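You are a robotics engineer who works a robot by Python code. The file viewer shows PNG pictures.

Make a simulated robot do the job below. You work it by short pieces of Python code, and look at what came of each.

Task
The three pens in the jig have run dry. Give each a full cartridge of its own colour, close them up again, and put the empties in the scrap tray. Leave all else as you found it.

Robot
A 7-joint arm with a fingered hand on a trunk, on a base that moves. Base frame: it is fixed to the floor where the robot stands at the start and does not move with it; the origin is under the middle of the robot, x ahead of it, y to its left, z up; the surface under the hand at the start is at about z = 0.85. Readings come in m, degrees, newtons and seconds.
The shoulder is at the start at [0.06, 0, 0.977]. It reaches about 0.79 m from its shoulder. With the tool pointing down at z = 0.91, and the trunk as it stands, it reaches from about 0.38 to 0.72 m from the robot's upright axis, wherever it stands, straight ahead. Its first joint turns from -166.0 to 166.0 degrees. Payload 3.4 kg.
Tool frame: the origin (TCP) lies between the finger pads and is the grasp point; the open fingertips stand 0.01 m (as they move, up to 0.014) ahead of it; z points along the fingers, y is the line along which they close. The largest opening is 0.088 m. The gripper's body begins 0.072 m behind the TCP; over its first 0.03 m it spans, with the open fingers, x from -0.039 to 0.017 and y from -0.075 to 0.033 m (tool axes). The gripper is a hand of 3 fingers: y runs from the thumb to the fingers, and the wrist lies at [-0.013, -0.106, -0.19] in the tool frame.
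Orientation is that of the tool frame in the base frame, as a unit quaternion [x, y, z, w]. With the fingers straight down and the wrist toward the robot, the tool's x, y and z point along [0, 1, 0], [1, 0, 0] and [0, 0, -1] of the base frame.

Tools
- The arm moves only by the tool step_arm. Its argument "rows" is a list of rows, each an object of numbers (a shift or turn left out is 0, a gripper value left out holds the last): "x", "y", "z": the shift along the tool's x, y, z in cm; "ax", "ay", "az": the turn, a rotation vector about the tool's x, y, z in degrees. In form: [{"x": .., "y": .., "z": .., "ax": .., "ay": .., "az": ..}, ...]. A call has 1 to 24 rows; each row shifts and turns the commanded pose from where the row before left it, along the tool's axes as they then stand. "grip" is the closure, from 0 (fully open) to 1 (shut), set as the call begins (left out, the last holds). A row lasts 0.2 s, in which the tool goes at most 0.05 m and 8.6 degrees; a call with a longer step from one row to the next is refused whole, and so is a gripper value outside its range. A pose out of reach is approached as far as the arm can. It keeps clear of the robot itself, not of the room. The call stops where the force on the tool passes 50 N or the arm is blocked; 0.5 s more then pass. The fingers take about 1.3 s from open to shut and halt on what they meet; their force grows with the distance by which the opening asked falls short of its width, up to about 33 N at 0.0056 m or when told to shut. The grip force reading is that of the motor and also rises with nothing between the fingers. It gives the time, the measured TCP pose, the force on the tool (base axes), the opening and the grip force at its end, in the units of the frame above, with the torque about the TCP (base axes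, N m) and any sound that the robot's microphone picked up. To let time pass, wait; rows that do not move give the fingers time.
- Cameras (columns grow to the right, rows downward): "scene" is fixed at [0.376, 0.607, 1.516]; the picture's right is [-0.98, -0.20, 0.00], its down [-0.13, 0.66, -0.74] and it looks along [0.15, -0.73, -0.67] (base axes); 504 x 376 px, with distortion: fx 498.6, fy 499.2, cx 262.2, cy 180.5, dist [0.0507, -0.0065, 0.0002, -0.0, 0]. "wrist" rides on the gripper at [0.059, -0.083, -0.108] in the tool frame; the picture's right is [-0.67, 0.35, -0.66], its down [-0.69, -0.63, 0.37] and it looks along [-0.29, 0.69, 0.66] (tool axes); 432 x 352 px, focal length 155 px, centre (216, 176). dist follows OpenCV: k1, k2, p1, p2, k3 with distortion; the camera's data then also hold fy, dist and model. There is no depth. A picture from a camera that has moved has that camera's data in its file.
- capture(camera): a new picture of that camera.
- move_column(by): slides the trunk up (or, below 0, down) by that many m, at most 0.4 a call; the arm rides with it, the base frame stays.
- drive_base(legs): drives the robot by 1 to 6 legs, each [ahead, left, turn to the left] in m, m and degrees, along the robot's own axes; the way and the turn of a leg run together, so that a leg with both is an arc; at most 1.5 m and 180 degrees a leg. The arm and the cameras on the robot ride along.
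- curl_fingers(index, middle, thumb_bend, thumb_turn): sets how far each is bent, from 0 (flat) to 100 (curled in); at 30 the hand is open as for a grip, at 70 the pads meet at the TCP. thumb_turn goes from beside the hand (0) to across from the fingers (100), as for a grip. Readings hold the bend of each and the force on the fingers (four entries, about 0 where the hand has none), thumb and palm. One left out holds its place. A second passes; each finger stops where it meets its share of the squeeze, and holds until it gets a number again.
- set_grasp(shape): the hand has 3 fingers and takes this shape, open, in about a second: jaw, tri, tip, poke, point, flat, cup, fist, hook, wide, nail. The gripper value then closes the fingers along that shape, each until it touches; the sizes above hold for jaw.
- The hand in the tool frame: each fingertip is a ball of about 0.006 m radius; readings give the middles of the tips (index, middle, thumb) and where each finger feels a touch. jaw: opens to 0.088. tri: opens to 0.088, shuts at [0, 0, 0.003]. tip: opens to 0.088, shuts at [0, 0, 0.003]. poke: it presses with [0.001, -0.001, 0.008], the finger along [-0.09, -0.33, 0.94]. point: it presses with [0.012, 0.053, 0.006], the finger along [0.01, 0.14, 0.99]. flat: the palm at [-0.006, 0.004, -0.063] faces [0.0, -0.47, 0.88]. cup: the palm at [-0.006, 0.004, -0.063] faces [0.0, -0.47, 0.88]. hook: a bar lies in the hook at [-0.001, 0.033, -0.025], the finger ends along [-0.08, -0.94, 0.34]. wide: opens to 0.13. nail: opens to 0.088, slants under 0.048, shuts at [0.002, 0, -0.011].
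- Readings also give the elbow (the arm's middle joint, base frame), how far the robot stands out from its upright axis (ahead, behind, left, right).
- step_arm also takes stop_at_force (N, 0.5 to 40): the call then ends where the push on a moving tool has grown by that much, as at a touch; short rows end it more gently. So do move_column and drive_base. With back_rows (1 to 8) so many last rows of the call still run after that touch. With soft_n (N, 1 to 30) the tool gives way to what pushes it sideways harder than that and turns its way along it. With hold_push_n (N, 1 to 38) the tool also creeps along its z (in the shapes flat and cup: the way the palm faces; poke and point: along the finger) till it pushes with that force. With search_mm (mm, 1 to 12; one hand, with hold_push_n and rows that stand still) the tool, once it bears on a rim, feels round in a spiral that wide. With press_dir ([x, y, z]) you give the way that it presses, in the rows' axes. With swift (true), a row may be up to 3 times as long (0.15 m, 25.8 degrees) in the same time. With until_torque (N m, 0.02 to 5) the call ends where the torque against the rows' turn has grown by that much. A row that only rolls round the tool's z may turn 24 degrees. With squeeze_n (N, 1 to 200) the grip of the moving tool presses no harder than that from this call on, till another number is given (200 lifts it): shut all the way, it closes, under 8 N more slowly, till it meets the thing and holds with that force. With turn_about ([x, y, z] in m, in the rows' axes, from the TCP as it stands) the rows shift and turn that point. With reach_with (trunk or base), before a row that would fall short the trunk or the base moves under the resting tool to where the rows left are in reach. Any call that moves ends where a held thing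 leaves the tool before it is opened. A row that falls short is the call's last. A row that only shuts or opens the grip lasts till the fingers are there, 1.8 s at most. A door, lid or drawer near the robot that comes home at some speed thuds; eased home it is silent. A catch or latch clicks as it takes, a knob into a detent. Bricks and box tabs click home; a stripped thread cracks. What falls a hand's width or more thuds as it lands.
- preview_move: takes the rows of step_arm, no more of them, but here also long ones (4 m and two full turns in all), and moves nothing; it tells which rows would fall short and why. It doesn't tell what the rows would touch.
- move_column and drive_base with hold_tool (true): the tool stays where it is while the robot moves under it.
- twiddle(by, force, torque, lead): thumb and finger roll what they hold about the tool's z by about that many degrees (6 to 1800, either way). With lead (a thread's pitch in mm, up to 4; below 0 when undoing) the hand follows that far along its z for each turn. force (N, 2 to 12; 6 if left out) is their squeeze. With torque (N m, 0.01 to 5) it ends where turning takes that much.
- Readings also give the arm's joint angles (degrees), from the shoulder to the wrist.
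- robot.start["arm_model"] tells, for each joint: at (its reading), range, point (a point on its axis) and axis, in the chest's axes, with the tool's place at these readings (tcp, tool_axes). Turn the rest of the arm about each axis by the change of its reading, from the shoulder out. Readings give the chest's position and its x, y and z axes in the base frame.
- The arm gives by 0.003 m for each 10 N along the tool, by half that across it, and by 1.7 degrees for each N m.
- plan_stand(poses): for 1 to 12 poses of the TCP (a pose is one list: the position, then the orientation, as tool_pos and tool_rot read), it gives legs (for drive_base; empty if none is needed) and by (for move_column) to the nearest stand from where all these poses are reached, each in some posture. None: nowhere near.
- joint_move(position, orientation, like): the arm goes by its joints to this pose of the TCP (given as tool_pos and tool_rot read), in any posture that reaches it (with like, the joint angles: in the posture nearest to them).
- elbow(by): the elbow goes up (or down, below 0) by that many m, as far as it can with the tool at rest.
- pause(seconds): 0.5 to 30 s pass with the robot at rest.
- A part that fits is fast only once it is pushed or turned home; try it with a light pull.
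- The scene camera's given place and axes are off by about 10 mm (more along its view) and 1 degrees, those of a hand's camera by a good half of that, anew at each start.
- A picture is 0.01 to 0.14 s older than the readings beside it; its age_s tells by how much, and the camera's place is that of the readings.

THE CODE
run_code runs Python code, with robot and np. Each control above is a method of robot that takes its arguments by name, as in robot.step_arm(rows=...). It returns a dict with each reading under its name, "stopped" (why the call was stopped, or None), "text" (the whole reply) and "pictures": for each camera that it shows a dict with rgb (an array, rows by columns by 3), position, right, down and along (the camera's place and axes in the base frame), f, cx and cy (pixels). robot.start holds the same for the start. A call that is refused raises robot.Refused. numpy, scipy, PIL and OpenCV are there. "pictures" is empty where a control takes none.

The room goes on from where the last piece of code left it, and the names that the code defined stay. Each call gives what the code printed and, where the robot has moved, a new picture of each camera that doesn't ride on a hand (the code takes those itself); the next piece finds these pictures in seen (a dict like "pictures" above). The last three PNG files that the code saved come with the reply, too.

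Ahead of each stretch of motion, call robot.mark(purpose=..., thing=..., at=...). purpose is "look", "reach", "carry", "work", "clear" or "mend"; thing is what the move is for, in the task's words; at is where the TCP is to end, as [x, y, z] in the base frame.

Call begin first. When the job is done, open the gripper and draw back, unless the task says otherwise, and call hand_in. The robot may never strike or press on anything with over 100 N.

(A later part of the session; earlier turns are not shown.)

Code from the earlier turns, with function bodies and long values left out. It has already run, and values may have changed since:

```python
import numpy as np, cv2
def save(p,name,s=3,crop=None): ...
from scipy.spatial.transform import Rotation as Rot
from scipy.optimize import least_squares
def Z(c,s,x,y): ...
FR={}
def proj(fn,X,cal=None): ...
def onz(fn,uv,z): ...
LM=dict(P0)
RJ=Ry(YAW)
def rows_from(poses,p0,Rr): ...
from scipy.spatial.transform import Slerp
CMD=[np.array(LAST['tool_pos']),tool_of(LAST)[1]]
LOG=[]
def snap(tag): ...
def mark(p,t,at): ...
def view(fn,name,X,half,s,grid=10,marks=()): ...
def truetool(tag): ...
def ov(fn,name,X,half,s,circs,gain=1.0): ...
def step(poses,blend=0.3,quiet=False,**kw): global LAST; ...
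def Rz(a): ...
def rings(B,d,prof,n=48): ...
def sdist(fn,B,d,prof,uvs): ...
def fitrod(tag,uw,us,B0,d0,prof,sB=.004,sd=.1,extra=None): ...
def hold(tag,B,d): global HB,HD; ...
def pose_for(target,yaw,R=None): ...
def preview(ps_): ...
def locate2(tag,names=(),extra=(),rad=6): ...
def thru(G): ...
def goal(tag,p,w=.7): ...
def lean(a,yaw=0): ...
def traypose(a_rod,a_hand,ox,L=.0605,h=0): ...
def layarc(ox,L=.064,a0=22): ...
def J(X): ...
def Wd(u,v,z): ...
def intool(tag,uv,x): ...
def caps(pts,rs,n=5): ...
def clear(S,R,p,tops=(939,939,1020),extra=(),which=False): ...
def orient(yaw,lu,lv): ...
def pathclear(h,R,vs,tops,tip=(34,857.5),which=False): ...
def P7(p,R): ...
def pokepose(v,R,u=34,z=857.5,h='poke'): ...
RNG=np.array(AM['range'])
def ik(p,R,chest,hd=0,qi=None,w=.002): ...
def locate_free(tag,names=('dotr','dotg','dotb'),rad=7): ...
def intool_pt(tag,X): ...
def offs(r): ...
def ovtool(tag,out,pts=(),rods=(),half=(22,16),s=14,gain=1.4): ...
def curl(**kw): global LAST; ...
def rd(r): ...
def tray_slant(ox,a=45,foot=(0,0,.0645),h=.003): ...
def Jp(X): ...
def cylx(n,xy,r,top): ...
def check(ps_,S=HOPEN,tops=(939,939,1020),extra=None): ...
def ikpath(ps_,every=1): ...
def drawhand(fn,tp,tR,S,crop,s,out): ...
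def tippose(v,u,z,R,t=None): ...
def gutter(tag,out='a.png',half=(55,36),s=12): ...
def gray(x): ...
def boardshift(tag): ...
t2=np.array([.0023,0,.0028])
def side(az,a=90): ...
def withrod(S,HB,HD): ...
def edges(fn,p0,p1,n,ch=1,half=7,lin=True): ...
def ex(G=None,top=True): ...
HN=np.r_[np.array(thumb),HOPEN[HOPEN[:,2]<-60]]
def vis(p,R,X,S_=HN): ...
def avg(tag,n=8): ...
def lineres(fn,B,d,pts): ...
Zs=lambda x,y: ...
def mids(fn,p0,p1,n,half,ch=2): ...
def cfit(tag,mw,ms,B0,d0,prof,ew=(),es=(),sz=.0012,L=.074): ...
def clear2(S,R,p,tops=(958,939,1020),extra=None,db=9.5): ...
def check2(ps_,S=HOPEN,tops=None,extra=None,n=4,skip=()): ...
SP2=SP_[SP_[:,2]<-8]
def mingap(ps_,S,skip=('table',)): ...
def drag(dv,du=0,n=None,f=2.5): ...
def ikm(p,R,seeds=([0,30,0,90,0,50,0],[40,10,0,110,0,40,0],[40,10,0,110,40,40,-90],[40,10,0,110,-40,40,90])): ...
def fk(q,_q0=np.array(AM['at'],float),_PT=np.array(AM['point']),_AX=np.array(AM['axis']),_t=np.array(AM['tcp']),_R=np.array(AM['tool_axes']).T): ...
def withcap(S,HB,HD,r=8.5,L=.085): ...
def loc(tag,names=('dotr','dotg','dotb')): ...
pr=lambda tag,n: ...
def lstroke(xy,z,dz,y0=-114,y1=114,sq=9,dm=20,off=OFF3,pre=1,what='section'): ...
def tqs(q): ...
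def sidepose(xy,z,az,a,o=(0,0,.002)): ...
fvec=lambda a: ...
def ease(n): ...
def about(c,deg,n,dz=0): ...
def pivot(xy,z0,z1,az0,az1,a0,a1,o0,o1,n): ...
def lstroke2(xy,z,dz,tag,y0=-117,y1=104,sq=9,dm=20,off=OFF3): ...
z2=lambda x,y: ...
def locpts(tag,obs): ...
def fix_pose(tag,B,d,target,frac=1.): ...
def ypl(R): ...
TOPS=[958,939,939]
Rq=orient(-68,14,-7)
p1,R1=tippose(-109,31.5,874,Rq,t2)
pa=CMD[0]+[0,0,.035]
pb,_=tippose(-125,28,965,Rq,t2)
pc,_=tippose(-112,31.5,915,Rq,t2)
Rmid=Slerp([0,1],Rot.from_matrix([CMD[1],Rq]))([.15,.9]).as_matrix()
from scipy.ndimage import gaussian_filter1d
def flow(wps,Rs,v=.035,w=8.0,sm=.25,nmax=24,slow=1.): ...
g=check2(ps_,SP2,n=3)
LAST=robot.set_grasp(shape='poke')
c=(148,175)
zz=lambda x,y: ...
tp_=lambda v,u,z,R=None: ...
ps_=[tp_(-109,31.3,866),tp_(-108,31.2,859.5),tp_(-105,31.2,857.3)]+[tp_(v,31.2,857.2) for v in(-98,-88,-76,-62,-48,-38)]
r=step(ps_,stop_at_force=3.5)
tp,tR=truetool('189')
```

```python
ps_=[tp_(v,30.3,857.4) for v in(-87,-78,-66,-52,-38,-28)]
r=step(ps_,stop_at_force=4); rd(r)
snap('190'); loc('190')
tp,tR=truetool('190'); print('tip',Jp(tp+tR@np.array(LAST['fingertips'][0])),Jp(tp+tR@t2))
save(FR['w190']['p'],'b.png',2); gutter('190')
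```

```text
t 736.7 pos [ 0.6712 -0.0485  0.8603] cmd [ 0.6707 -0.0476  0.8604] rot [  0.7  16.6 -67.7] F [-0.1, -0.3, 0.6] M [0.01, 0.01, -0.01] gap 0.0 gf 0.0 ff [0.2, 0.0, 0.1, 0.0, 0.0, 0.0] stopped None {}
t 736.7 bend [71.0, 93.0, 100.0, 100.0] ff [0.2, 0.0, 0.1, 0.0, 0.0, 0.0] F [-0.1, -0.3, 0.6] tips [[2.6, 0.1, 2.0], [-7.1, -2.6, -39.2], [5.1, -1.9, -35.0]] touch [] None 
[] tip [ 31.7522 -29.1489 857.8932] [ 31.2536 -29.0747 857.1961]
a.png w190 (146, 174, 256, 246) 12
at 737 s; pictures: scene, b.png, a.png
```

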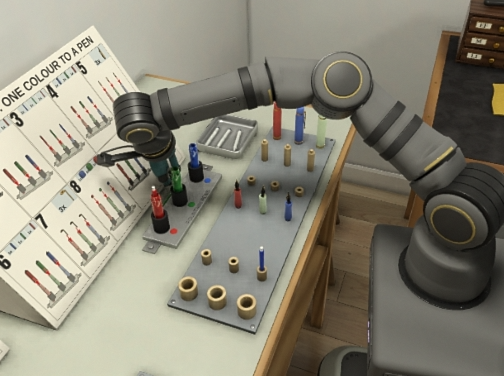

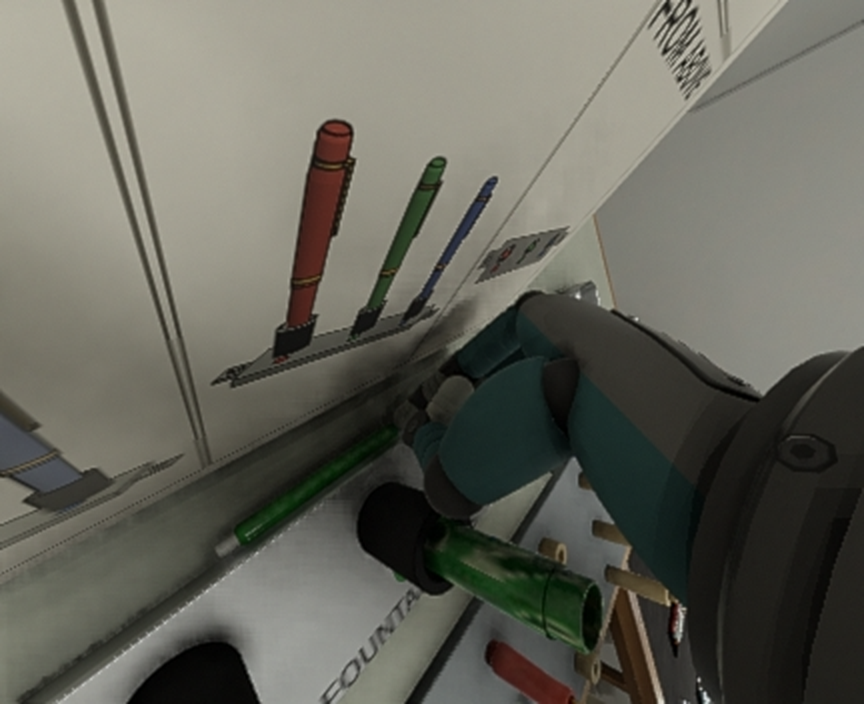

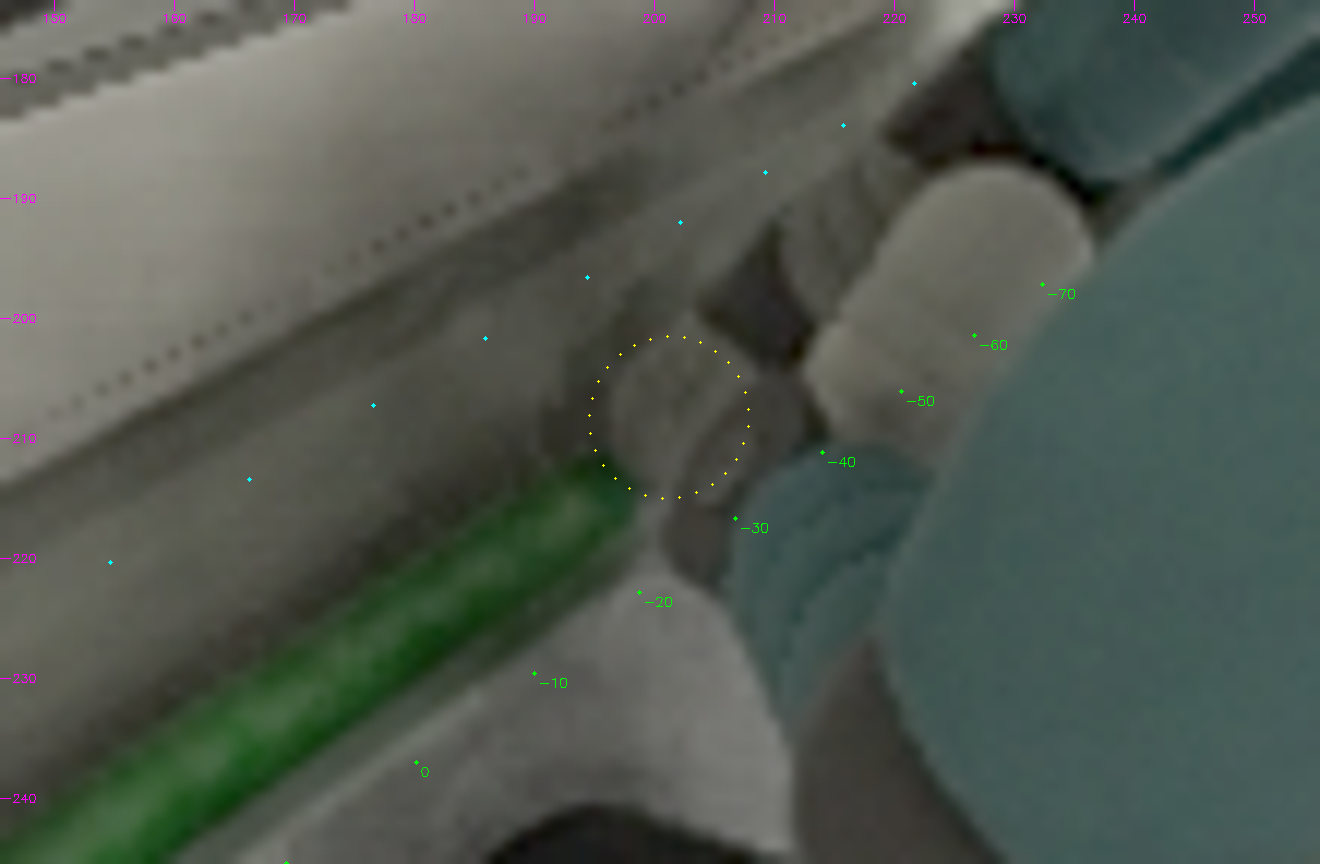

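```python
mark('mend','dropped green cartridge: push it out from behind the jig',tp_(90,31,857)[0])
ps_=[tp_(v,30.4,857.4) for v in(-22,-10,5,20,35,50,65,78,88)]
r=step(ps_,stop_at_force=4); rd(r)
snap('191'); loc('191')
tp,tR=truetool('191'); print('tip',Jp(tp+tR@np.array(LAST['fingertips'][0])),Jp(tp+tR@t2))
save(FR['w191']['p'],'b.png',2); gutter('191'); boardshift('191')
```

```text
t 742.0 pos [0.6906 0.0674 0.8631] cmd [0.6898 0.0672 0.8613] rot [  0.7  16.5 -67.7] F [0.7, 1.1, 0.8] M [0.02, 0.0, 0.0] gap 0.0 gf 0.0 ff [0.1, 0.1, 0.0, 0.0, 0.1, 0.0] stopped None {}
t 742.0 bend [71.0, 93.0, 100.0, 100.0] ff [0.1, 0.1, 0.0, 0.0, 0.1, 0.0] F [0.7, 1.1, 0.8] tips [[1.6, -0.7, 2.3], [-7.1, -2.6, -39.2], [4.9, -3.5, -34.3]] touch [] None 
[] tip [ 30.7818  88.7496 860.7456] [ 31.5412  88.4387 859.9995]
a.png w191 (146, 176, 256, 248) 12
board px [-4.7 -0.5] [-3.9 -0.2]
at 742 s; pictures: scene, b.png, a.png
```

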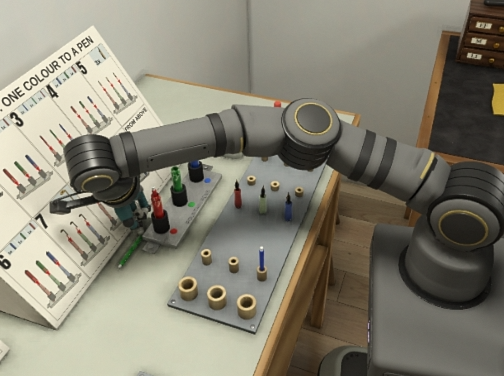

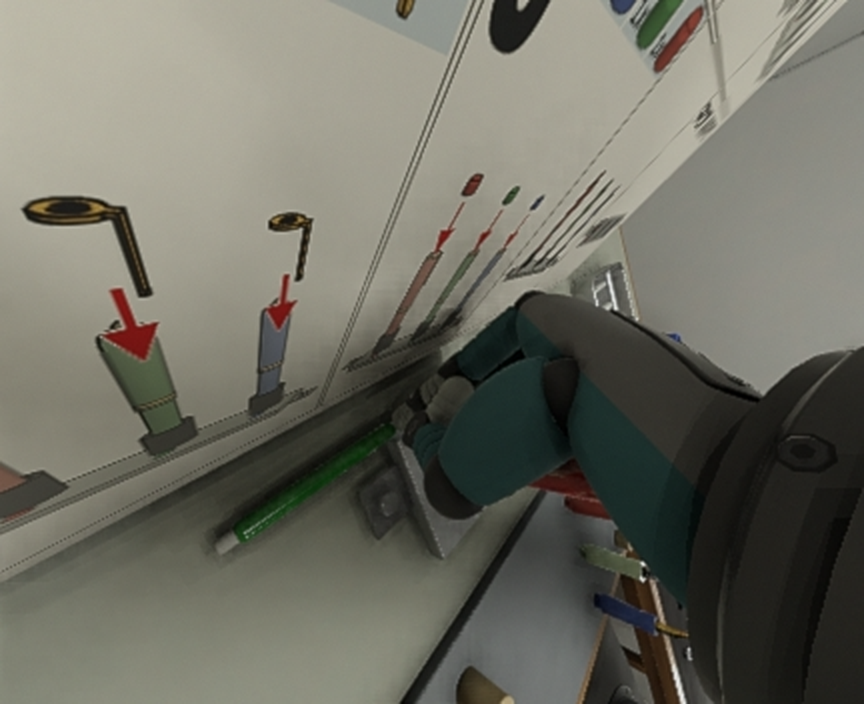

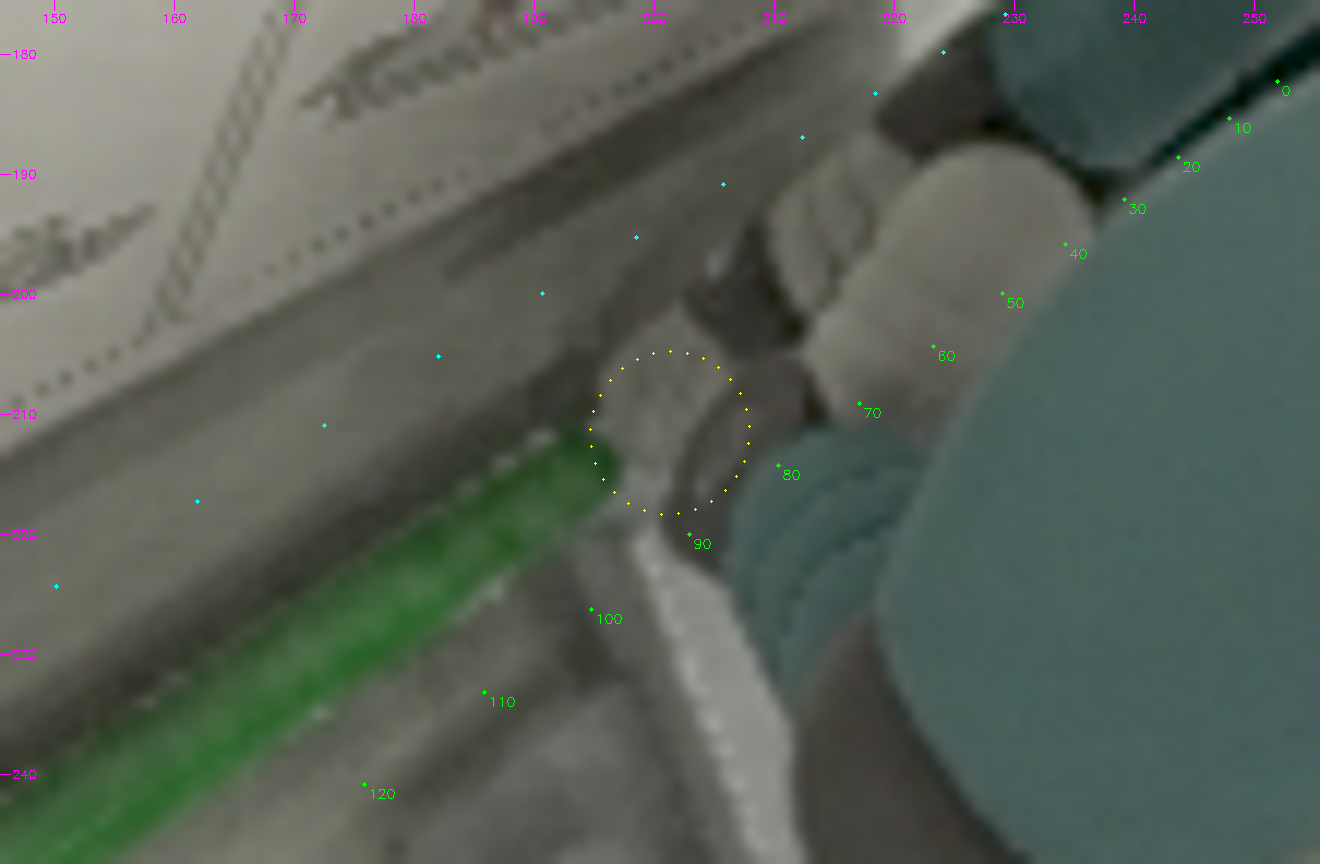

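```python
view('s191','a.png',Wd(.029,.13,.8535),30,14,marks=[Wd(.029,v,.8535) for v in(.093,.13,.167)])
for yw in(80,95,110,-80,-95,-110):
    for v in (140,160,180,200,220):
        u=22 if yw>0 else 2
        R=Rz(yw)@RJ; p=Wd(u/1000,v/1000,.845)-R@np.array([.002,0,0]); c=clear2(HN,R,Jp(p),TOPS); m=sorted((x[0],k,x[1]) for k,x in c.items() if k not in('table',))[:2]
        w=p+R@np.array([-.013,-.106,-.19]); print(yw,v,m,'wd %.3f'%np.linalg.norm(w-np.array([.17,.03,.974])))
print(LAST['joint angles'],LAST['chest position'])
```

```text
a.png s191 (99, 220, 159, 280) 14
80 140 [(-8.0, 'pen0', [6, -71, -102]), (-1.9, 'tab', [4, -24, -14])] wd 0.504
80 160 [(-3.9, 'pen0', [7, -84, -117]), (10.8, 'tab', [4, -24, -14])] wd 0.507
80 180 [(9.7, 'pen0', [-6, -89, -113]), (22.9, 'board', [2, -9, -12])] wd 0.511
80 200 [(22.9, 'board', [2, -9, -12]), (25.2, 'pen0', [-7, -101, -136])] wd 0.516
80 220 [(22.9, 'board', [2, -9, -12]), (40.8, 'pen0', [-7, -101, -136])] wd 0.521
95 140 [(1.2, 'pen0', [14, -62, -108]), (2.8, 'tab', [4, -24, -14])] wd 0.532
95 160 [(2.6, 'pen0', [35, -79, -124]), (12.2, 'tab', [4, -24, -14])] wd 0.535
95 180 [(3.1, 'pen0', [62, -95, -122]), (20.9, 'board', [2, -9, -12])] wd 0.539
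95 200 [(13.6, 'pen0', [62, -95, -122]), (20.9, 'board', [2, -9, -12])] wd 0.543
95 220 [(20.9, 'board', [2, -9, -12]), (29.3, 'pen0', [62, -95, -122])] wd 0.548
110 140 [(7.8, 'tab', [3, -20, -14]), (10.8, 'pen0', [35, -79, -124])] wd 0.559
110 160 [(-6.9, 'pen0', [62, -95, -122]), (14.2, 'board', [-40, -62, -108])] wd 0.562
110 180 [(-13.0, 'pen0', [62, -95, -122]), (14.2, 'board', [-40, -62, -108])] wd 0.566
110 200 [(-6.5, 'pen0', [62, -95, -122]), (14.2, 'board', [-40, -62, -108])] wd 0.571
110 220 [(11.8, 'pen0', [62, -95, -122]), (14.2, 'board', [-40, -62, -108])] wd 0.576
-80 140 [(23.0, 'tab', [2, -9, -12]), (23.2, 'sock0', [-10, 26, -67])] wd 0.528
-80 160 [(40.4, 'board', [62, -95, -122]), (41.6, 'sock0', [-10, 26, -67])] wd 0.539
-80 180 [(40.4, 'board', [62, -95, -122]), (56.9, 'tab', [-10, 26, -67])] wd 0.550
-80 200 [(40.4, 'board', [62, -95, -122]), (68.8, 'tab', [-10, 26, -67])] wd 0.562
-80 220 [(40.4, 'board', [62, -95, -122]), (74.4, 'plate', [2, -9, -12])] wd 0.574
-95 140 [(18.1, 'board', [62, -95, -122]), (23.1, 'tab', [2, -9, -12])] wd 0.554
-95 160 [(18.1, 'board', [62, -95, -122]), (42.8, 'sock0', [10, 26, -67])] wd 0.565
-95 180 [(18.1, 'board', [62, -95, -122]), (57.4, 'tab', [10, 26, -67])] wd 0.576
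-95 200 [(18.1, 'board', [62, -95, -122]), (69.5, 'tab', [10, 26, -67])] wd 0.587
-95 220 [(18.1, 'board', [62, -95, -122]), (73.5, 'ring1', [-13, 24, -70])] wd 0.599
-110 140 [(-0.1, 'board', [62, -95, -122]), (22.6, 'tab', [2, -9, -12])] wd 0.577
-110 160 [(-0.1, 'board', [62, -95, -122]), (41.9, 'sock0', [10, 26, -67])] wd 0.587
-110 180 [(-0.1, 'board', [62, -95, -122]), (57.1, 'tab', [10, 26, -67])] wd 0.598
-110 200 [(-0.1, 'board', [62, -95, -122]), (66.7, 'ring1', [-13, 24, -70])] wd 0.609
-110 220 [(-0.1, 'board', [62, -95, -122]), (70.1, 'ring1', [-13, 24, -70])] wd 0.620
[-164.2, -72.0, -103.6, 50.4, -89.1, 108.2, 103.1] [0.1112, 0.0305, 0.9762]
at 742 s; pictures: a.png
```

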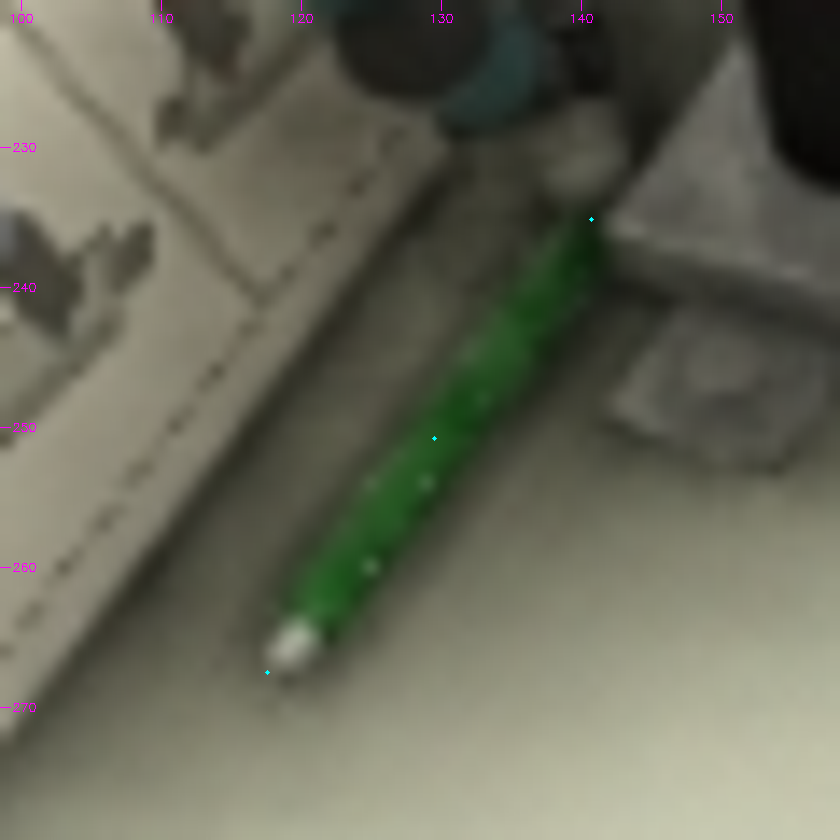

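```python
print(LAST['elbow'])
for yw,lu,lv in[(-68,14,-7),(-55,4,0),(-45,0,0),(-35,-5,0),(-45,-5,-10)]:
    R=orient(yw,lu,lv); print('--',yw,lu,lv)
    for v,u in[(115,29),(160,29),(168,40),(180,5),(215,-20)]:
        p,_=tippose(v,u,857,R,t2); c=clear2(SP2,R,Jp(p),TOPS); m=sorted((x[0],k,x[1]) for k,x in c.items() if k not in('table',))[:2]
        q,e=ik(p,R,np.array(LAST['chest position']),w=.01)
        print(v,u,m,np.round(q).astype(int),round(e,1))
```

```text
[0.4217, -0.006, 1.0502]
-- -68 14 -7
115 29 [(9.8, 'jig', [-8, 13, -18]), (13.2, 'board', [10, 26, -67])] [-164  -79  -90   54 -102  113  107] 6.2
160 29 [(13.2, 'board', [10, 26, -67]), (23.9, 'tab', [-9, 28, -21])] [-164  -78  -90   59  -99  107  113] 21.0
168 40 [(3.6, 'board', [10, 26, -67]), (34.4, 'tab', [-9, 28, -21])] [-164  -78  -90   59 -100  105  113] 27.2
180 5 [(27.9, 'tab', [-9, 28, -21]), (34.2, 'board', [10, 26, -67])] [-164  -77  -90   64  -96  108  118] 20.8
215 -20 [(52.5, 'plate', [-8, 8, -17]), (56.0, 'board', [10, 26, -67])] [-164  -76  -90   70  -92  106  126] 27.5
-- -55 4 0
115 29 [(11.2, 'jig', [-8, 8, -17]), (17.2, 'board', [2, 6, -9])] [-159  -84  -83   71 -119  113  104] 0.0
160 29 [(17.2, 'board', [2, 6, -9]), (29.3, 'tab', [-9, 23, -20])] [-164  -79  -90   68 -112  108  109] 7.5
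168 40 [(7.6, 'board', [2, 6, -9]), (40.1, 'tab', [-9, 23, -20])] [-164  -79  -90   67 -112  105  108] 13.5
180 5 [(33.1, 'tab', [-9, 28, -21]), (38.2, 'board', [2, 6, -9])] [-164  -78  -90   73 -109  109  114] 9.4
215 -20 [(52.0, 'plate', [-8, 8, -17]), (60.0, 'board', [2, 6, -9])] [-164  -77  -90   79 -105  107  121] 19.0
-- -45 0 0
115 29 [(11.0, 'jig', [-8, 8, -17]), (15.7, 'board', [-9, 28, -21])] [-152  -84  -83   82 -121  107  101] 0.0
160 29 [(15.7, 'board', [-9, 28, -21]), (31.0, 'tab', [-8, 18, -19])] [-162  -84  -84   74 -122  108  102] 0.0
168 40 [(6.1, 'board', [-9, 28, -21]), (42.1, 'tab', [-8, 13, -18])] [-164  -80  -89   69 -118  104  102] 1.0
180 5 [(34.8, 'tab', [-9, 28, -21]), (36.7, 'board', [-9, 28, -21])] [-163  -84  -84   78 -121  111  107] 0.0
215 -20 [(52.7, 'plate', [-8, 8, -17]), (58.6, 'board', [-9, 28, -21])] [-164  -77  -90   83 -111  106  115] 8.1
-- -35 -5 0
115 29 [(11.1, 'jig', [-8, 8, -17]), (13.5, 'pen0', [-13, 2, -84])] [-146  -84  -84   93 -125  101   98] 0.0
160 29 [(14.2, 'board', [-9, 28, -21]), (32.0, 'tab', [-8, 8, -17])] [-155  -84  -85   86 -126  102  100] 0.0
168 40 [(4.6, 'board', [-9, 28, -21]), (42.8, 'tab', [-8, 8, -17])] [-158  -84  -85   81 -126  101   98] 0.0
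180 5 [(35.2, 'board', [-9, 28, -21]), (37.9, 'tab', [-9, 28, -21])] [-157  -84  -85   89 -125  106  104] 0.0
215 -20 [(48.8, 'plate', [9, -32, -35]), (57.0, 'board', [-9, 28, -21])] [-163  -84  -85   88 -124  109  108] 0.0
-- -45 -5 -10
115 29 [(0.8, 'pen0', [-13, 2, -84]), (7.3, 'jig', [-8, 8, -17])] [-144  -84  -83   92 -119   99  109] 0.0
160 29 [(15.3, 'board', [-9, 28, -21]), (26.0, 'tab', [-8, 18, -19])] [-153  -84  -83   86 -120  100  111] 0.0
168 40 [(5.7, 'board', [-9, 28, -21]), (37.3, 'tab', [-8, 18, -19])] [-155  -84  -84   81 -120   99  110] 0.0
180 5 [(29.1, 'tab', [-9, 28, -21]), (36.3, 'board', [-9, 28, -21])] [-154  -84  -83   89 -119  103  115] 0.0
215 -20 [(50.0, 'plate', [-8, 5, -22]), (57.9, 'ring1', [-7, -3, -35])] [-160  -84  -83   89 -119  106  120] 0.0
at 742 s; pictures: none, as the robot has not moved
```

```python
way=[(92,30.3,857.4,-64,12,-4),(100,30,857.2,-59,10,-1),(110,29.5,857,-53,7,1),(122,29,857,-46,4,1),(135,29,857,-39,1,0),(147,29,857,-33,-1,0),(156,29,857,-30,-2,0)]
ps_=[tippose(v,u,z,orient(yw,lu,lv),t2) for v,u,z,yw,lu,lv in way]
for q,Q in ps_:
    c=clear2(SP2,Q,Jp(q),TOPS); print(np.round(Jp(q)),sorted((x[0],k,x[1]) for k,x in c.items() if k not in('table','jig'))[:2])
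print(max(np.linalg.norm([q['ax'],q['ay'],q['az']]) for q in rows_from(ps_,*CMD)))
def ikpath2(ps_,every=1):
    q=np.array(LAST['joint angles']); ch=np.array(LAST['chest position'])
    for i,(p,R) in enumerate(ps_):
        q0=np.clip(q,RNG[:,0]+.1,RNG[:,1]-.1)
        def f(x):
            a,b,_=fk(x); return np.r_[(a-(p-ch))*1000,Rot.from_matrix(b@R.T).as_rotvec(degrees=True)*2,(x-q0)*.02]
        s=least_squares(f,q0,bounds=(RNG[:,0],RNG[:,1])); q=s.x
        if i%every==0 or i==len(ps_)-1: print(i,np.round(q).astype(int),round(np.linalg.norm(s.fun[:6]),1))
    return q
ikpath2(ps_); preview(ps_)
```

```text
[ 29.  91. 860.] [(9.6, 'sock0', [-8, 8, -17]), (13.5, 'board', [5, 14, -26])]
[ 29.  99. 860.] [(13.1, 'sock0', [-8, 13, -18]), (14.0, 'board', [5, 14, -26])]
[ 28. 109. 860.] [(15.1, 'board', [5, 14, -26]), (18.5, 'sock0', [-8, 18, -19])]
[ 28. 120. 860.] [(14.5, 'board', [-9, 28, -21]), (18.6, 'tab', [2, 6, -9])]
[ 28. 133. 860.] [(12.8, 'board', [-9, 28, -21]), (21.1, 'tab', [-8, 8, -17])]
[ 28. 145. 860.] [(11.4, 'board', [-9, 28, -21]), (25.0, 'tab', [-8, 8, -17])]
[ 28. 154. 860.] [(10.8, 'board', [-9, 28, -21]), (30.3, 'tab', [-8, 8, -17])]
7.688282844484185
0 [-163  -71 -104   57  -91  106  104] 0.0
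1 [-162  -70 -104   62  -93  104  103] 0.0
2 [-160  -68 -104   68  -95  101  103] 0.0
3 [-158  -67 -103   75  -98   96  103] 0.0
4 [-155  -66 -102   81 -100   91  102] 0.0
5 [-154  -66 -101   85 -102   87  101] 0.0
6 [-154  -66 -101   86 -104   86  100] 0.0
every row is in reach
fingertips at the last pose, as now bent (base frame): [[0.7, 0.135, 0.858], [0.691, 0.129, 0.899], [0.699, 0.138, 0.894]]
at 742 s; pictures: scene
```

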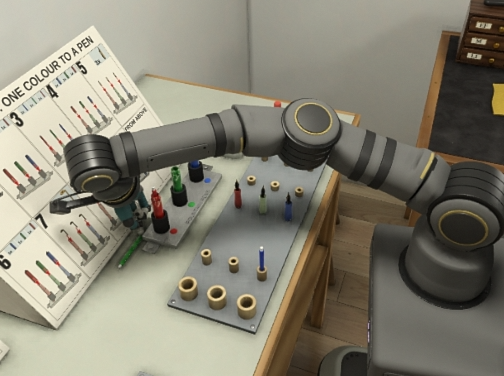

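```python
mark('mend','dropped green cartridge: push it onto the free table',ps_[-1][0])
r=step(ps_,stop_at_force=4); rd(r); print(r['joint angles'])
snap('192')
tp,tR=truetool('192'); print('tip',Jp(tp+tR@np.array(LAST['fingertips'][0])),Jp(tp+tR@t2))
save(FR['w192']['p'],'b.png',2); view('s192','a.png',Wd(.029,.19,.8535),40,10,marks=[Wd(.029,v,.8535) for v in(.16,.2,.234)]); boardshift('192')
```

```text
t 745.5 pos [0.6999 0.1319 0.8596] cmd [0.6994 0.1332 0.8597] rot [  0.5  -2.3 -30. ] F [-0.8, 0.3, 0.2] M [0.01, 0.03, 0.04] gap 0.0 gf 0.1 ff [0.0, 0.0, 0.0, 0.0, 0.0, 0.0] stopped None {}
t 745.5 bend [71.0, 93.0, 100.0, 100.0] ff [0.0, 0.0, 0.0, 0.0, 0.0, 0.0] F [-0.8, 0.3, 0.2] tips [[1.6, -0.7, 2.3], [-7.1, -2.6, -39.2], [4.9, -3.5, -34.3]] touch [] None 
[-154.3, -63.3, -103.6, 85.7, -101.0, 83.3, 100.1]
tip [ 29.0889 154.1115 857.3169] [ 30.0646 154.3702 856.8575]
a.png s192 (69, 238, 149, 318) 10
board px [-4.7 -0.5] [-3.9 -0.2]
at 745 s; pictures: scene, b.png, a.png
```

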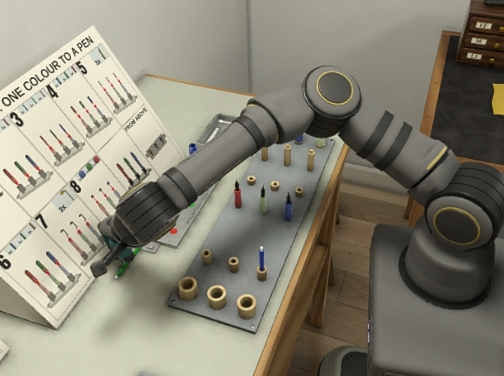

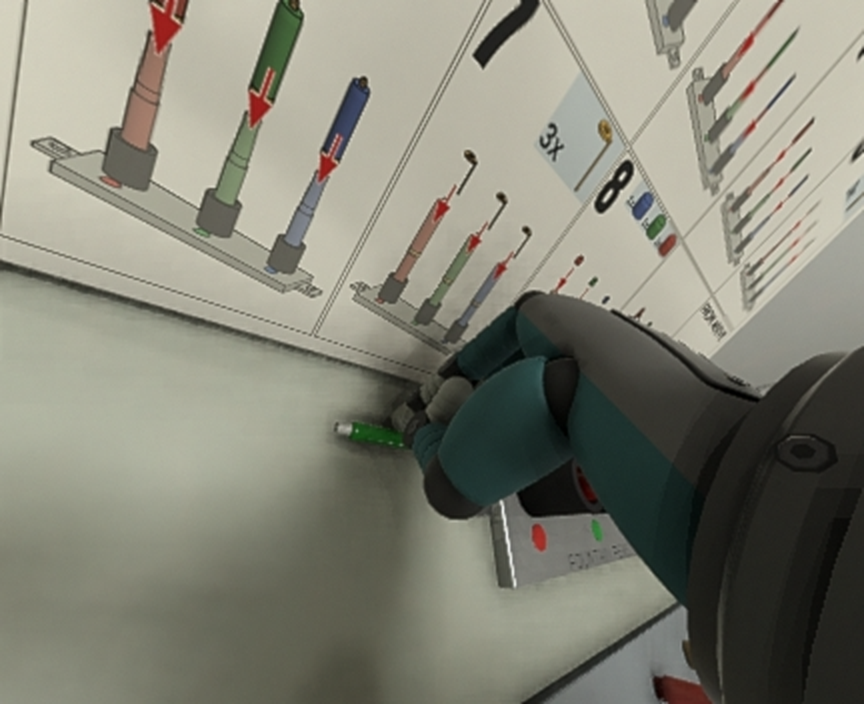

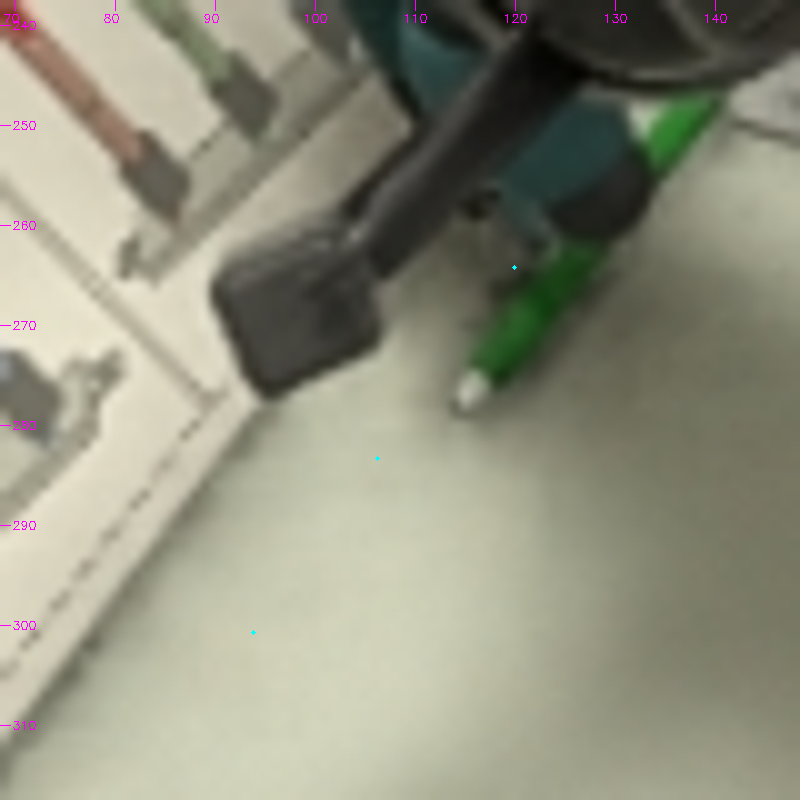

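```python
loc('192')
c=(69,238); zz=lambda x,y:Z(c,10,x,y)
for nm,(x,y) in[('neck',(462,402)),('shoulder',(485,372)),('mid',(570,272)),('far',(672,140)),('end',(700,105))]:
    print(nm,np.round(Jp(onz('s192',zz(x,y),.8535)),1))
for nm,(x,y) in[('neck',(335,428)),('shoulder',(352,431)),('mid',(400,439))]:
    print(nm,np.round(Jp(onz('w192',(x/2-.25,y/2-.25),.8535)),1))
tp,tR=truetool('192'); print('tip',Jp(tp+tR@np.array(LAST['fingertips'][0])))
gutter('192')
```

```text
['dotr', 'dotg'] 192 d [-2.1  0.9 -1.1  0.1 -0.1 -0.4] cost 2.6 [0.6978 0.1328 0.8585]
neck [ 22.4 186.2 853.5]
shoulder [ 22.2 179.9 853.5]
mid [ 20.  157.8 853.5]
far [ 18.5 127.9 853.5]
end [ 18.  119.6 853.5]
neck [ 22.1 186.7 853.5]
shoulder [ 21.8 179.3 853.5]
mid [ 21.3 155.4 853.5]
tip [ 26.9151 154.6941 856.2429]
a.png w192 (147, 177, 257, 249) 12
at 745 s; pictures: a.png
```

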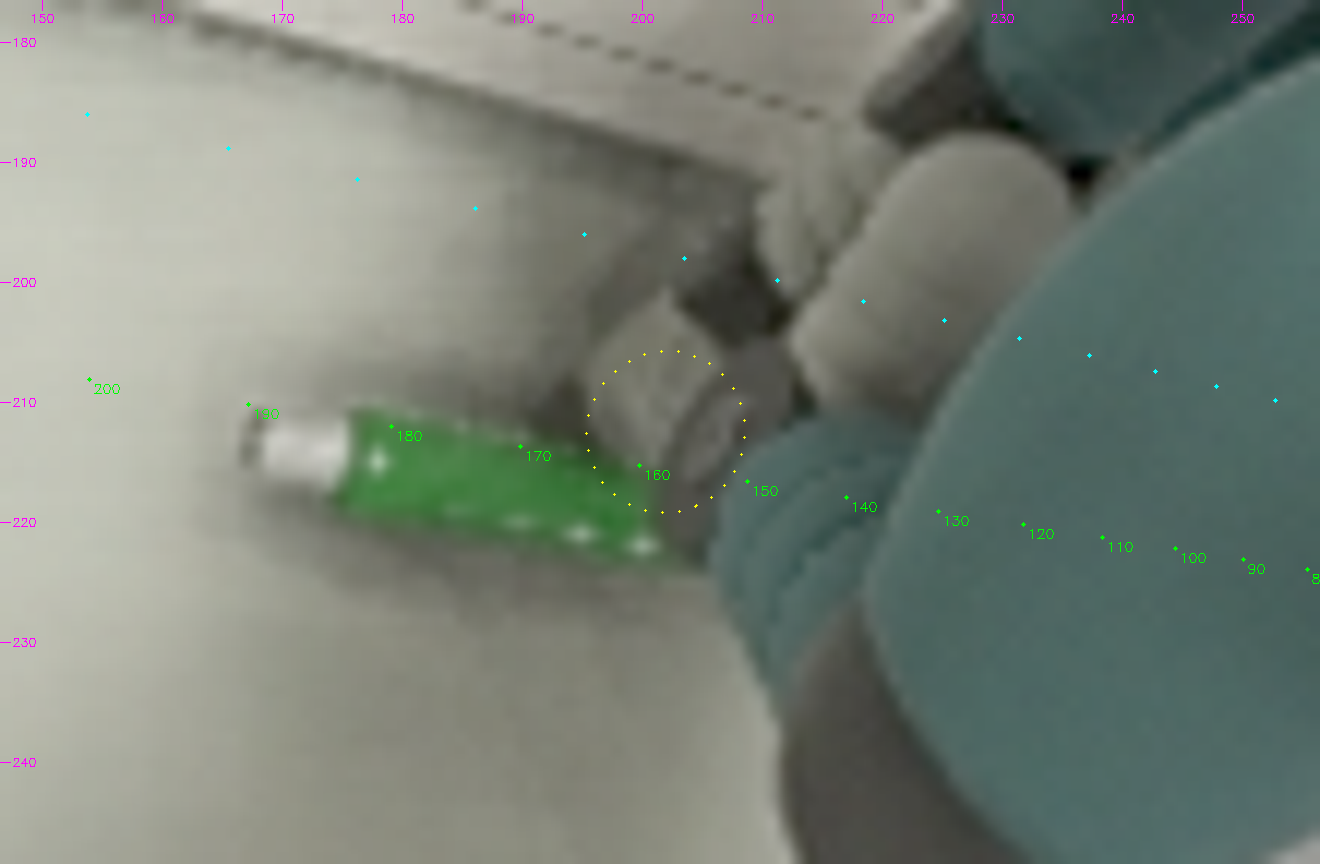

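```python
Rs_=orient(-30,-2,0)
def arcpt(C,rad,phi,off=9.):
    f=np.radians(phi); return np.array(C)+rad*np.array([-np.sin(f),np.cos(f)])+off*np.array([np.cos(f),np.sin(f)])
way=[(32,160),(34,169),(32,174)]+[tuple(arcpt((20.5,131),44,f)) for f in(5,17,30,43,55)]
ps_=[tippose(v,u,857.4,Rs_,t2) for u,v in way]; print(np.round(way))
check2(ps_,SP2,skip=('table',)); ikpath2(ps_,3)
mark('mend','dropped green cartridge: turn it on the table',ps_[-1][0])
r=step(ps_,stop_at_force=3.5); rd(r); print(r['joint angles'])
snap('193'); loc('193')
tp,tR=truetool('193'); print('tip',Jp(tp+tR@np.array(LAST['fingertips'][0])),Jp(tp+tR@t2))
save(FR['w193']['p'],'b.png',2); view('s193','a.png',Wd(.0,.15,.8535),40,10)
```

```text
[[ 32. 160.]
 [ 34. 169.]
 [ 32. 174.]
 [ 26. 176.]
 [ 16. 176.]
 [  6. 174.]
 [ -3. 169.]
 [-10. 164.]]
[(6.7, 'board', [-9, 28, -21], 1), (26.8, 'tab', [-9, 28, -21], 7), (40.5, 'jig', [-9, 28, -21], 7), (47.2, 'plate', [9, -32, -35], 7)]
0 [-156  -64 -104   84 -101   84  100] 0.0
3 [-158  -64 -104   83 -101   85  101] 0.0
6 [-154  -62 -102   92 -100   86  105] 0.0
7 [-152  -61 -101   95 -100   86  106] 0.0
t 749.3 pos [0.6618 0.1457 0.8593] cmd [0.6616 0.147  0.8599] rot [  0.5  -2.3 -30.1] F [0.2, 0.2, -0.7] M [0.0, 0.01, 0.0] gap 0.0 gf 0.0 ff [0.0, 0.0, 0.1, 0.1, 0.0, 0.0] stopped None {}
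t 749.3 bend [71.0, 93.0, 100.0, 100.0] ff [0.0, 0.0, 0.1, 0.1, 0.0, 0.0] F [0.2, 0.2, -0.7] tips [[1.6, -0.7, 2.3], [-7.1, -2.6, -39.2], [4.9, -3.5, -34.3]] touch [] None 
[-151.7, -60.3, -101.5, 95.7, -99.3, 85.3, 106.9]
[] tip [-10.7458 161.5272 857.0169] [ -9.7696 161.7842 856.5576]
a.png s193 (98, 224, 178, 304) 10
at 749 s; pictures: scene, b.png, a.png
```

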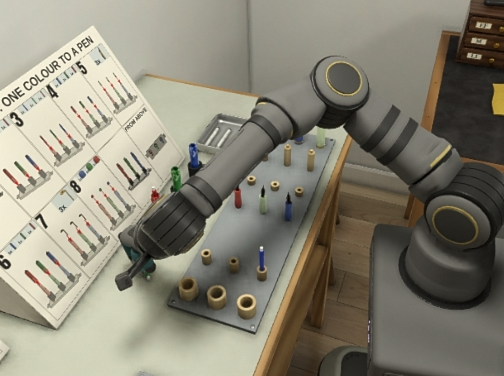

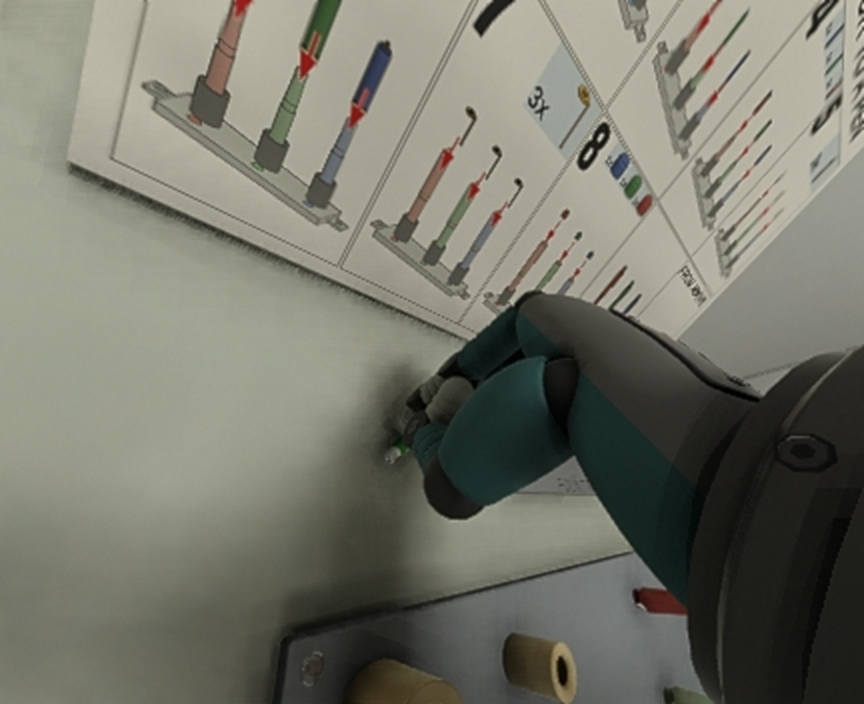

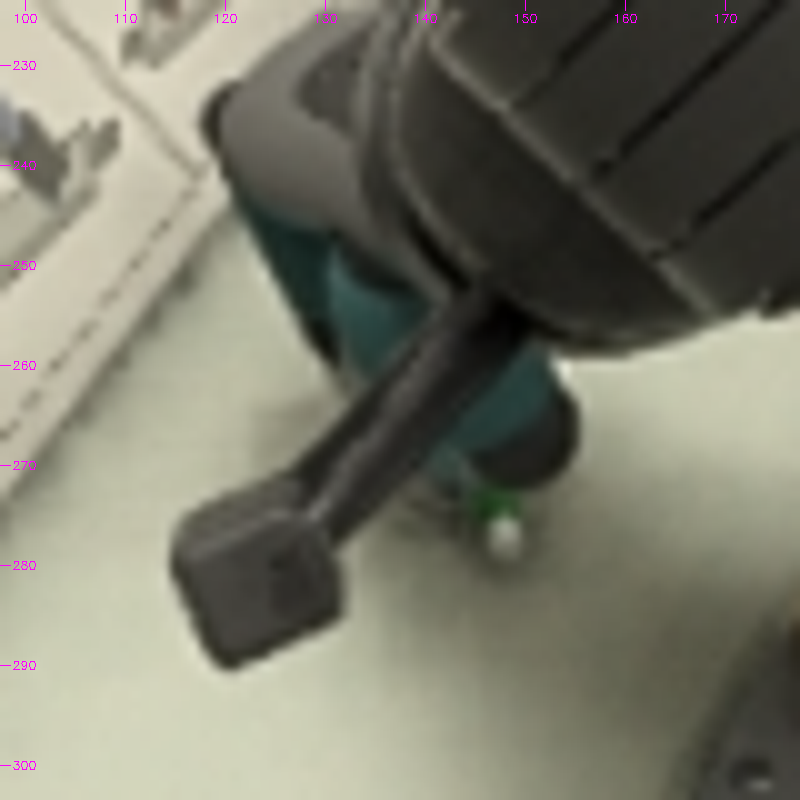

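```python
c=(98,224); zz=lambda x,y:Z(c,10,x,y)
for nm,(x,y) in[('neck',(508,548)),('shoulder',(498,510))]:
    print(nm,np.round(Jp(onz('s193',zz(x,y),.8535)),1))
avg('193',6)
ov('w193','a.png',Wd(-.02,.16,.8535),22,20,[],1.6)
```

```text
neck [-28.9 169.7 853.5]
shoulder [-23.6 163.6 853.5]
a.png w193 (180, 197, 224, 241) 20
at 749 s; pictures: a.png
```

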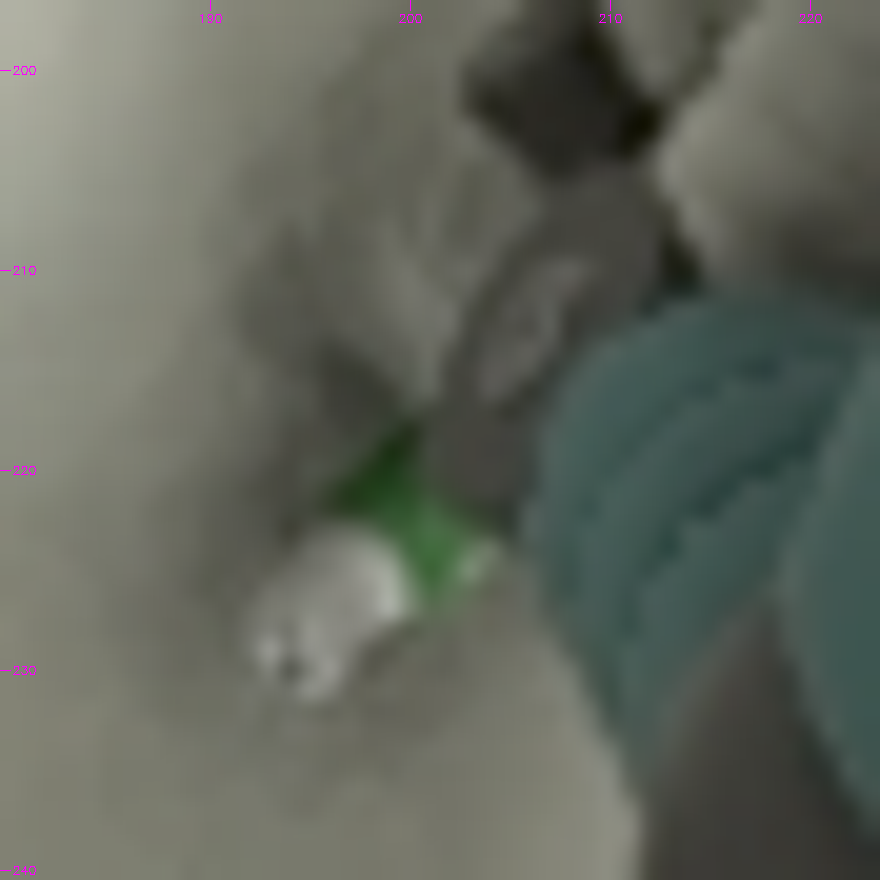

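```python
for nm,uv in[('neck',(194.2,229.5)),('shoulder',(198.3,224.8))]: print(nm,np.round(Jp(onz('w193',uv,.8535)),1))
ch=np.array(LAST['chest position'])
for phi in(60,65,70,75,80,85,90):
    f=np.radians(phi); n=np.array([-np.sin(f),np.cos(f)]); m=np.array([np.cos(f),np.sin(f)])
    P=np.array([13.5,119])+3.4*m+41*n
    R=Rz(phi-180)@RJ; p=Wd(P[0]/1000,P[1]/1000,.845)-R@np.array([.002,0,0]); c=clear2(HN,R,Jp(p),TOPS); mm=sorted((x[0],k,x[1]) for k,x in c.items() if k not in('table',))[:3]
    q,e=ikm(p,R,seeds=([0,45,0,70,0,60,90],[-20,45,0,70,30,60,120])); q2,e2=ikm(p+[0,0,.06],R,seeds=([0,45,0,70,0,60,90],[-20,45,0,70,30,60,120]))
    w=p+R@np.array([-.013,-.106,-.19]); print(phi,np.round(P),mm,'wd %.3f'%np.linalg.norm(w-np.array([.17,.03,.974])),np.round(q).astype(int),round(e,1),round(e2,1))
```

```text
neck [-29.8 169.4 853.5]
shoulder [-25.6 165.2 853.5]
60 [-20. 142.] [(10.2, 'board', [62, -95, -122]), (24.7, 'tab', [2, -9, -12]), (32.6, 'sock0', [10, 26, -67])] wd 0.572 [-21  69  -5  28 -16 114 145] 0.0 6.6
65 [-22. 139.] [(16.2, 'board', [62, -95, -122]), (22.7, 'tab', [2, -9, -12]), (29.6, 'sock0', [10, 26, -67])] wd 0.563 [-22  63  -5  39 -18 108 142] 0.0 1.7
70 [-24. 136.] [(20.6, 'tab', [2, -9, -12]), (22.5, 'board', [62, -95, -122]), (26.7, 'sock0', [10, 26, -67])] wd 0.553 [-23  59  -5  46 -20 103 139] 0.0 0.0
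75 [-25. 133.] [(18.7, 'tab', [2, -9, -12]), (23.7, 'sock0', [10, 26, -67]), (25.5, 'pen0', [10, 26, -67])] wd 0.543 [-23  55  -5  53 -22  99 136] 0.0 0.0
80 [-26. 129.] [(16.9, 'tab', [2, -9, -12]), (20.7, 'sock0', [10, 26, -67]), (22.0, 'pen0', [10, 26, -67])] wd 0.533 [-24  52  -5  59 -24  95 133] 0.0 0.0
85 [-27. 126.] [(15.3, 'tab', [2, -9, -12]), (17.9, 'sock0', [10, 26, -67]), (18.6, 'pen0', [10, 26, -67])] wd 0.522 [-24  49  -4  64 -26  90 130] 0.0 0.0
90 [-28. 122.] [(13.9, 'tab', [2, -9, -12]), (15.1, 'pen0', [10, 26, -67]), (15.1, 'sock0', [10, 26, -67])] wd 0.512 [-24  46  -4  69 -28  87 128] 0.0 0.0
at 749 s; pictures: none, as the robot has not moved
```

```python
way=[(-14,162.5),(-19.3,159.6),(-25.7,152.6),(-29.5,147),(-30.5,145.0)]
ps_=[tippose(v,u,857.6,Rs_,t2) for u,v in way]
r=step(ps_,stop_at_force=3.5); rd(r)
if not r['stopped']:
    mark('clear','dropped green cartridge',CMD[0]+[0,0,.07])
    ps_=[tippose(v,u,z,Rs_,t2) for u,v,z in[(-30,148,859),(-29,152,868),(-29,156,888),(-30,158,912),(-32,159,930)]]
    r=step(ps_); print(r['joint angles'])
snap('194'); loc('194')
save(FR['w194']['p'],'b.png',2); view('s194','a.png',Wd(-.01,.13,.8535),40,10)
```

```text
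t 751.0 pos [0.6385 0.1326 0.8615] cmd [0.6386 0.1325 0.8607] rot [  0.4  -2.3 -30.1] F [-0.3, -0.3, 0.4] M [0.01, -0.05, 0.0] gap 0.0 gf 0.1 ff [0.0, 0.0, 0.1, 0.0, 0.0, 0.0] stopped None {}
t 751.0 bend [71.0, 93.0, 100.0, 100.0] ff [0.0, 0.0, 0.1, 0.0, 0.0, 0.0] F [-0.3, -0.3, 0.4] tips [[1.6, -0.7, 2.3], [-7.1, -2.6, -39.2], [4.9, -3.5, -34.3]] touch [] None 
t 752.5 pos [0.6389 0.1456 0.933 ] cmd [0.6393 0.1463 0.9328] rot [  0.5  -2.2 -30.1] F [0.0, -0.1, -0.7] M [0.02, 0.01, 0.01] gap 0.0 gf 0.1 ff [0.0, 0.0, 0.0, 0.0, 0.0, 0.0] stopped None {}
[-147.2, -53.4, -92.3, 96.2, -92.0, 90.9, 102.3]
[] a.png s194 (110, 216, 190, 296) 10
at 752 s; pictures: scene, b.png, a.png
```

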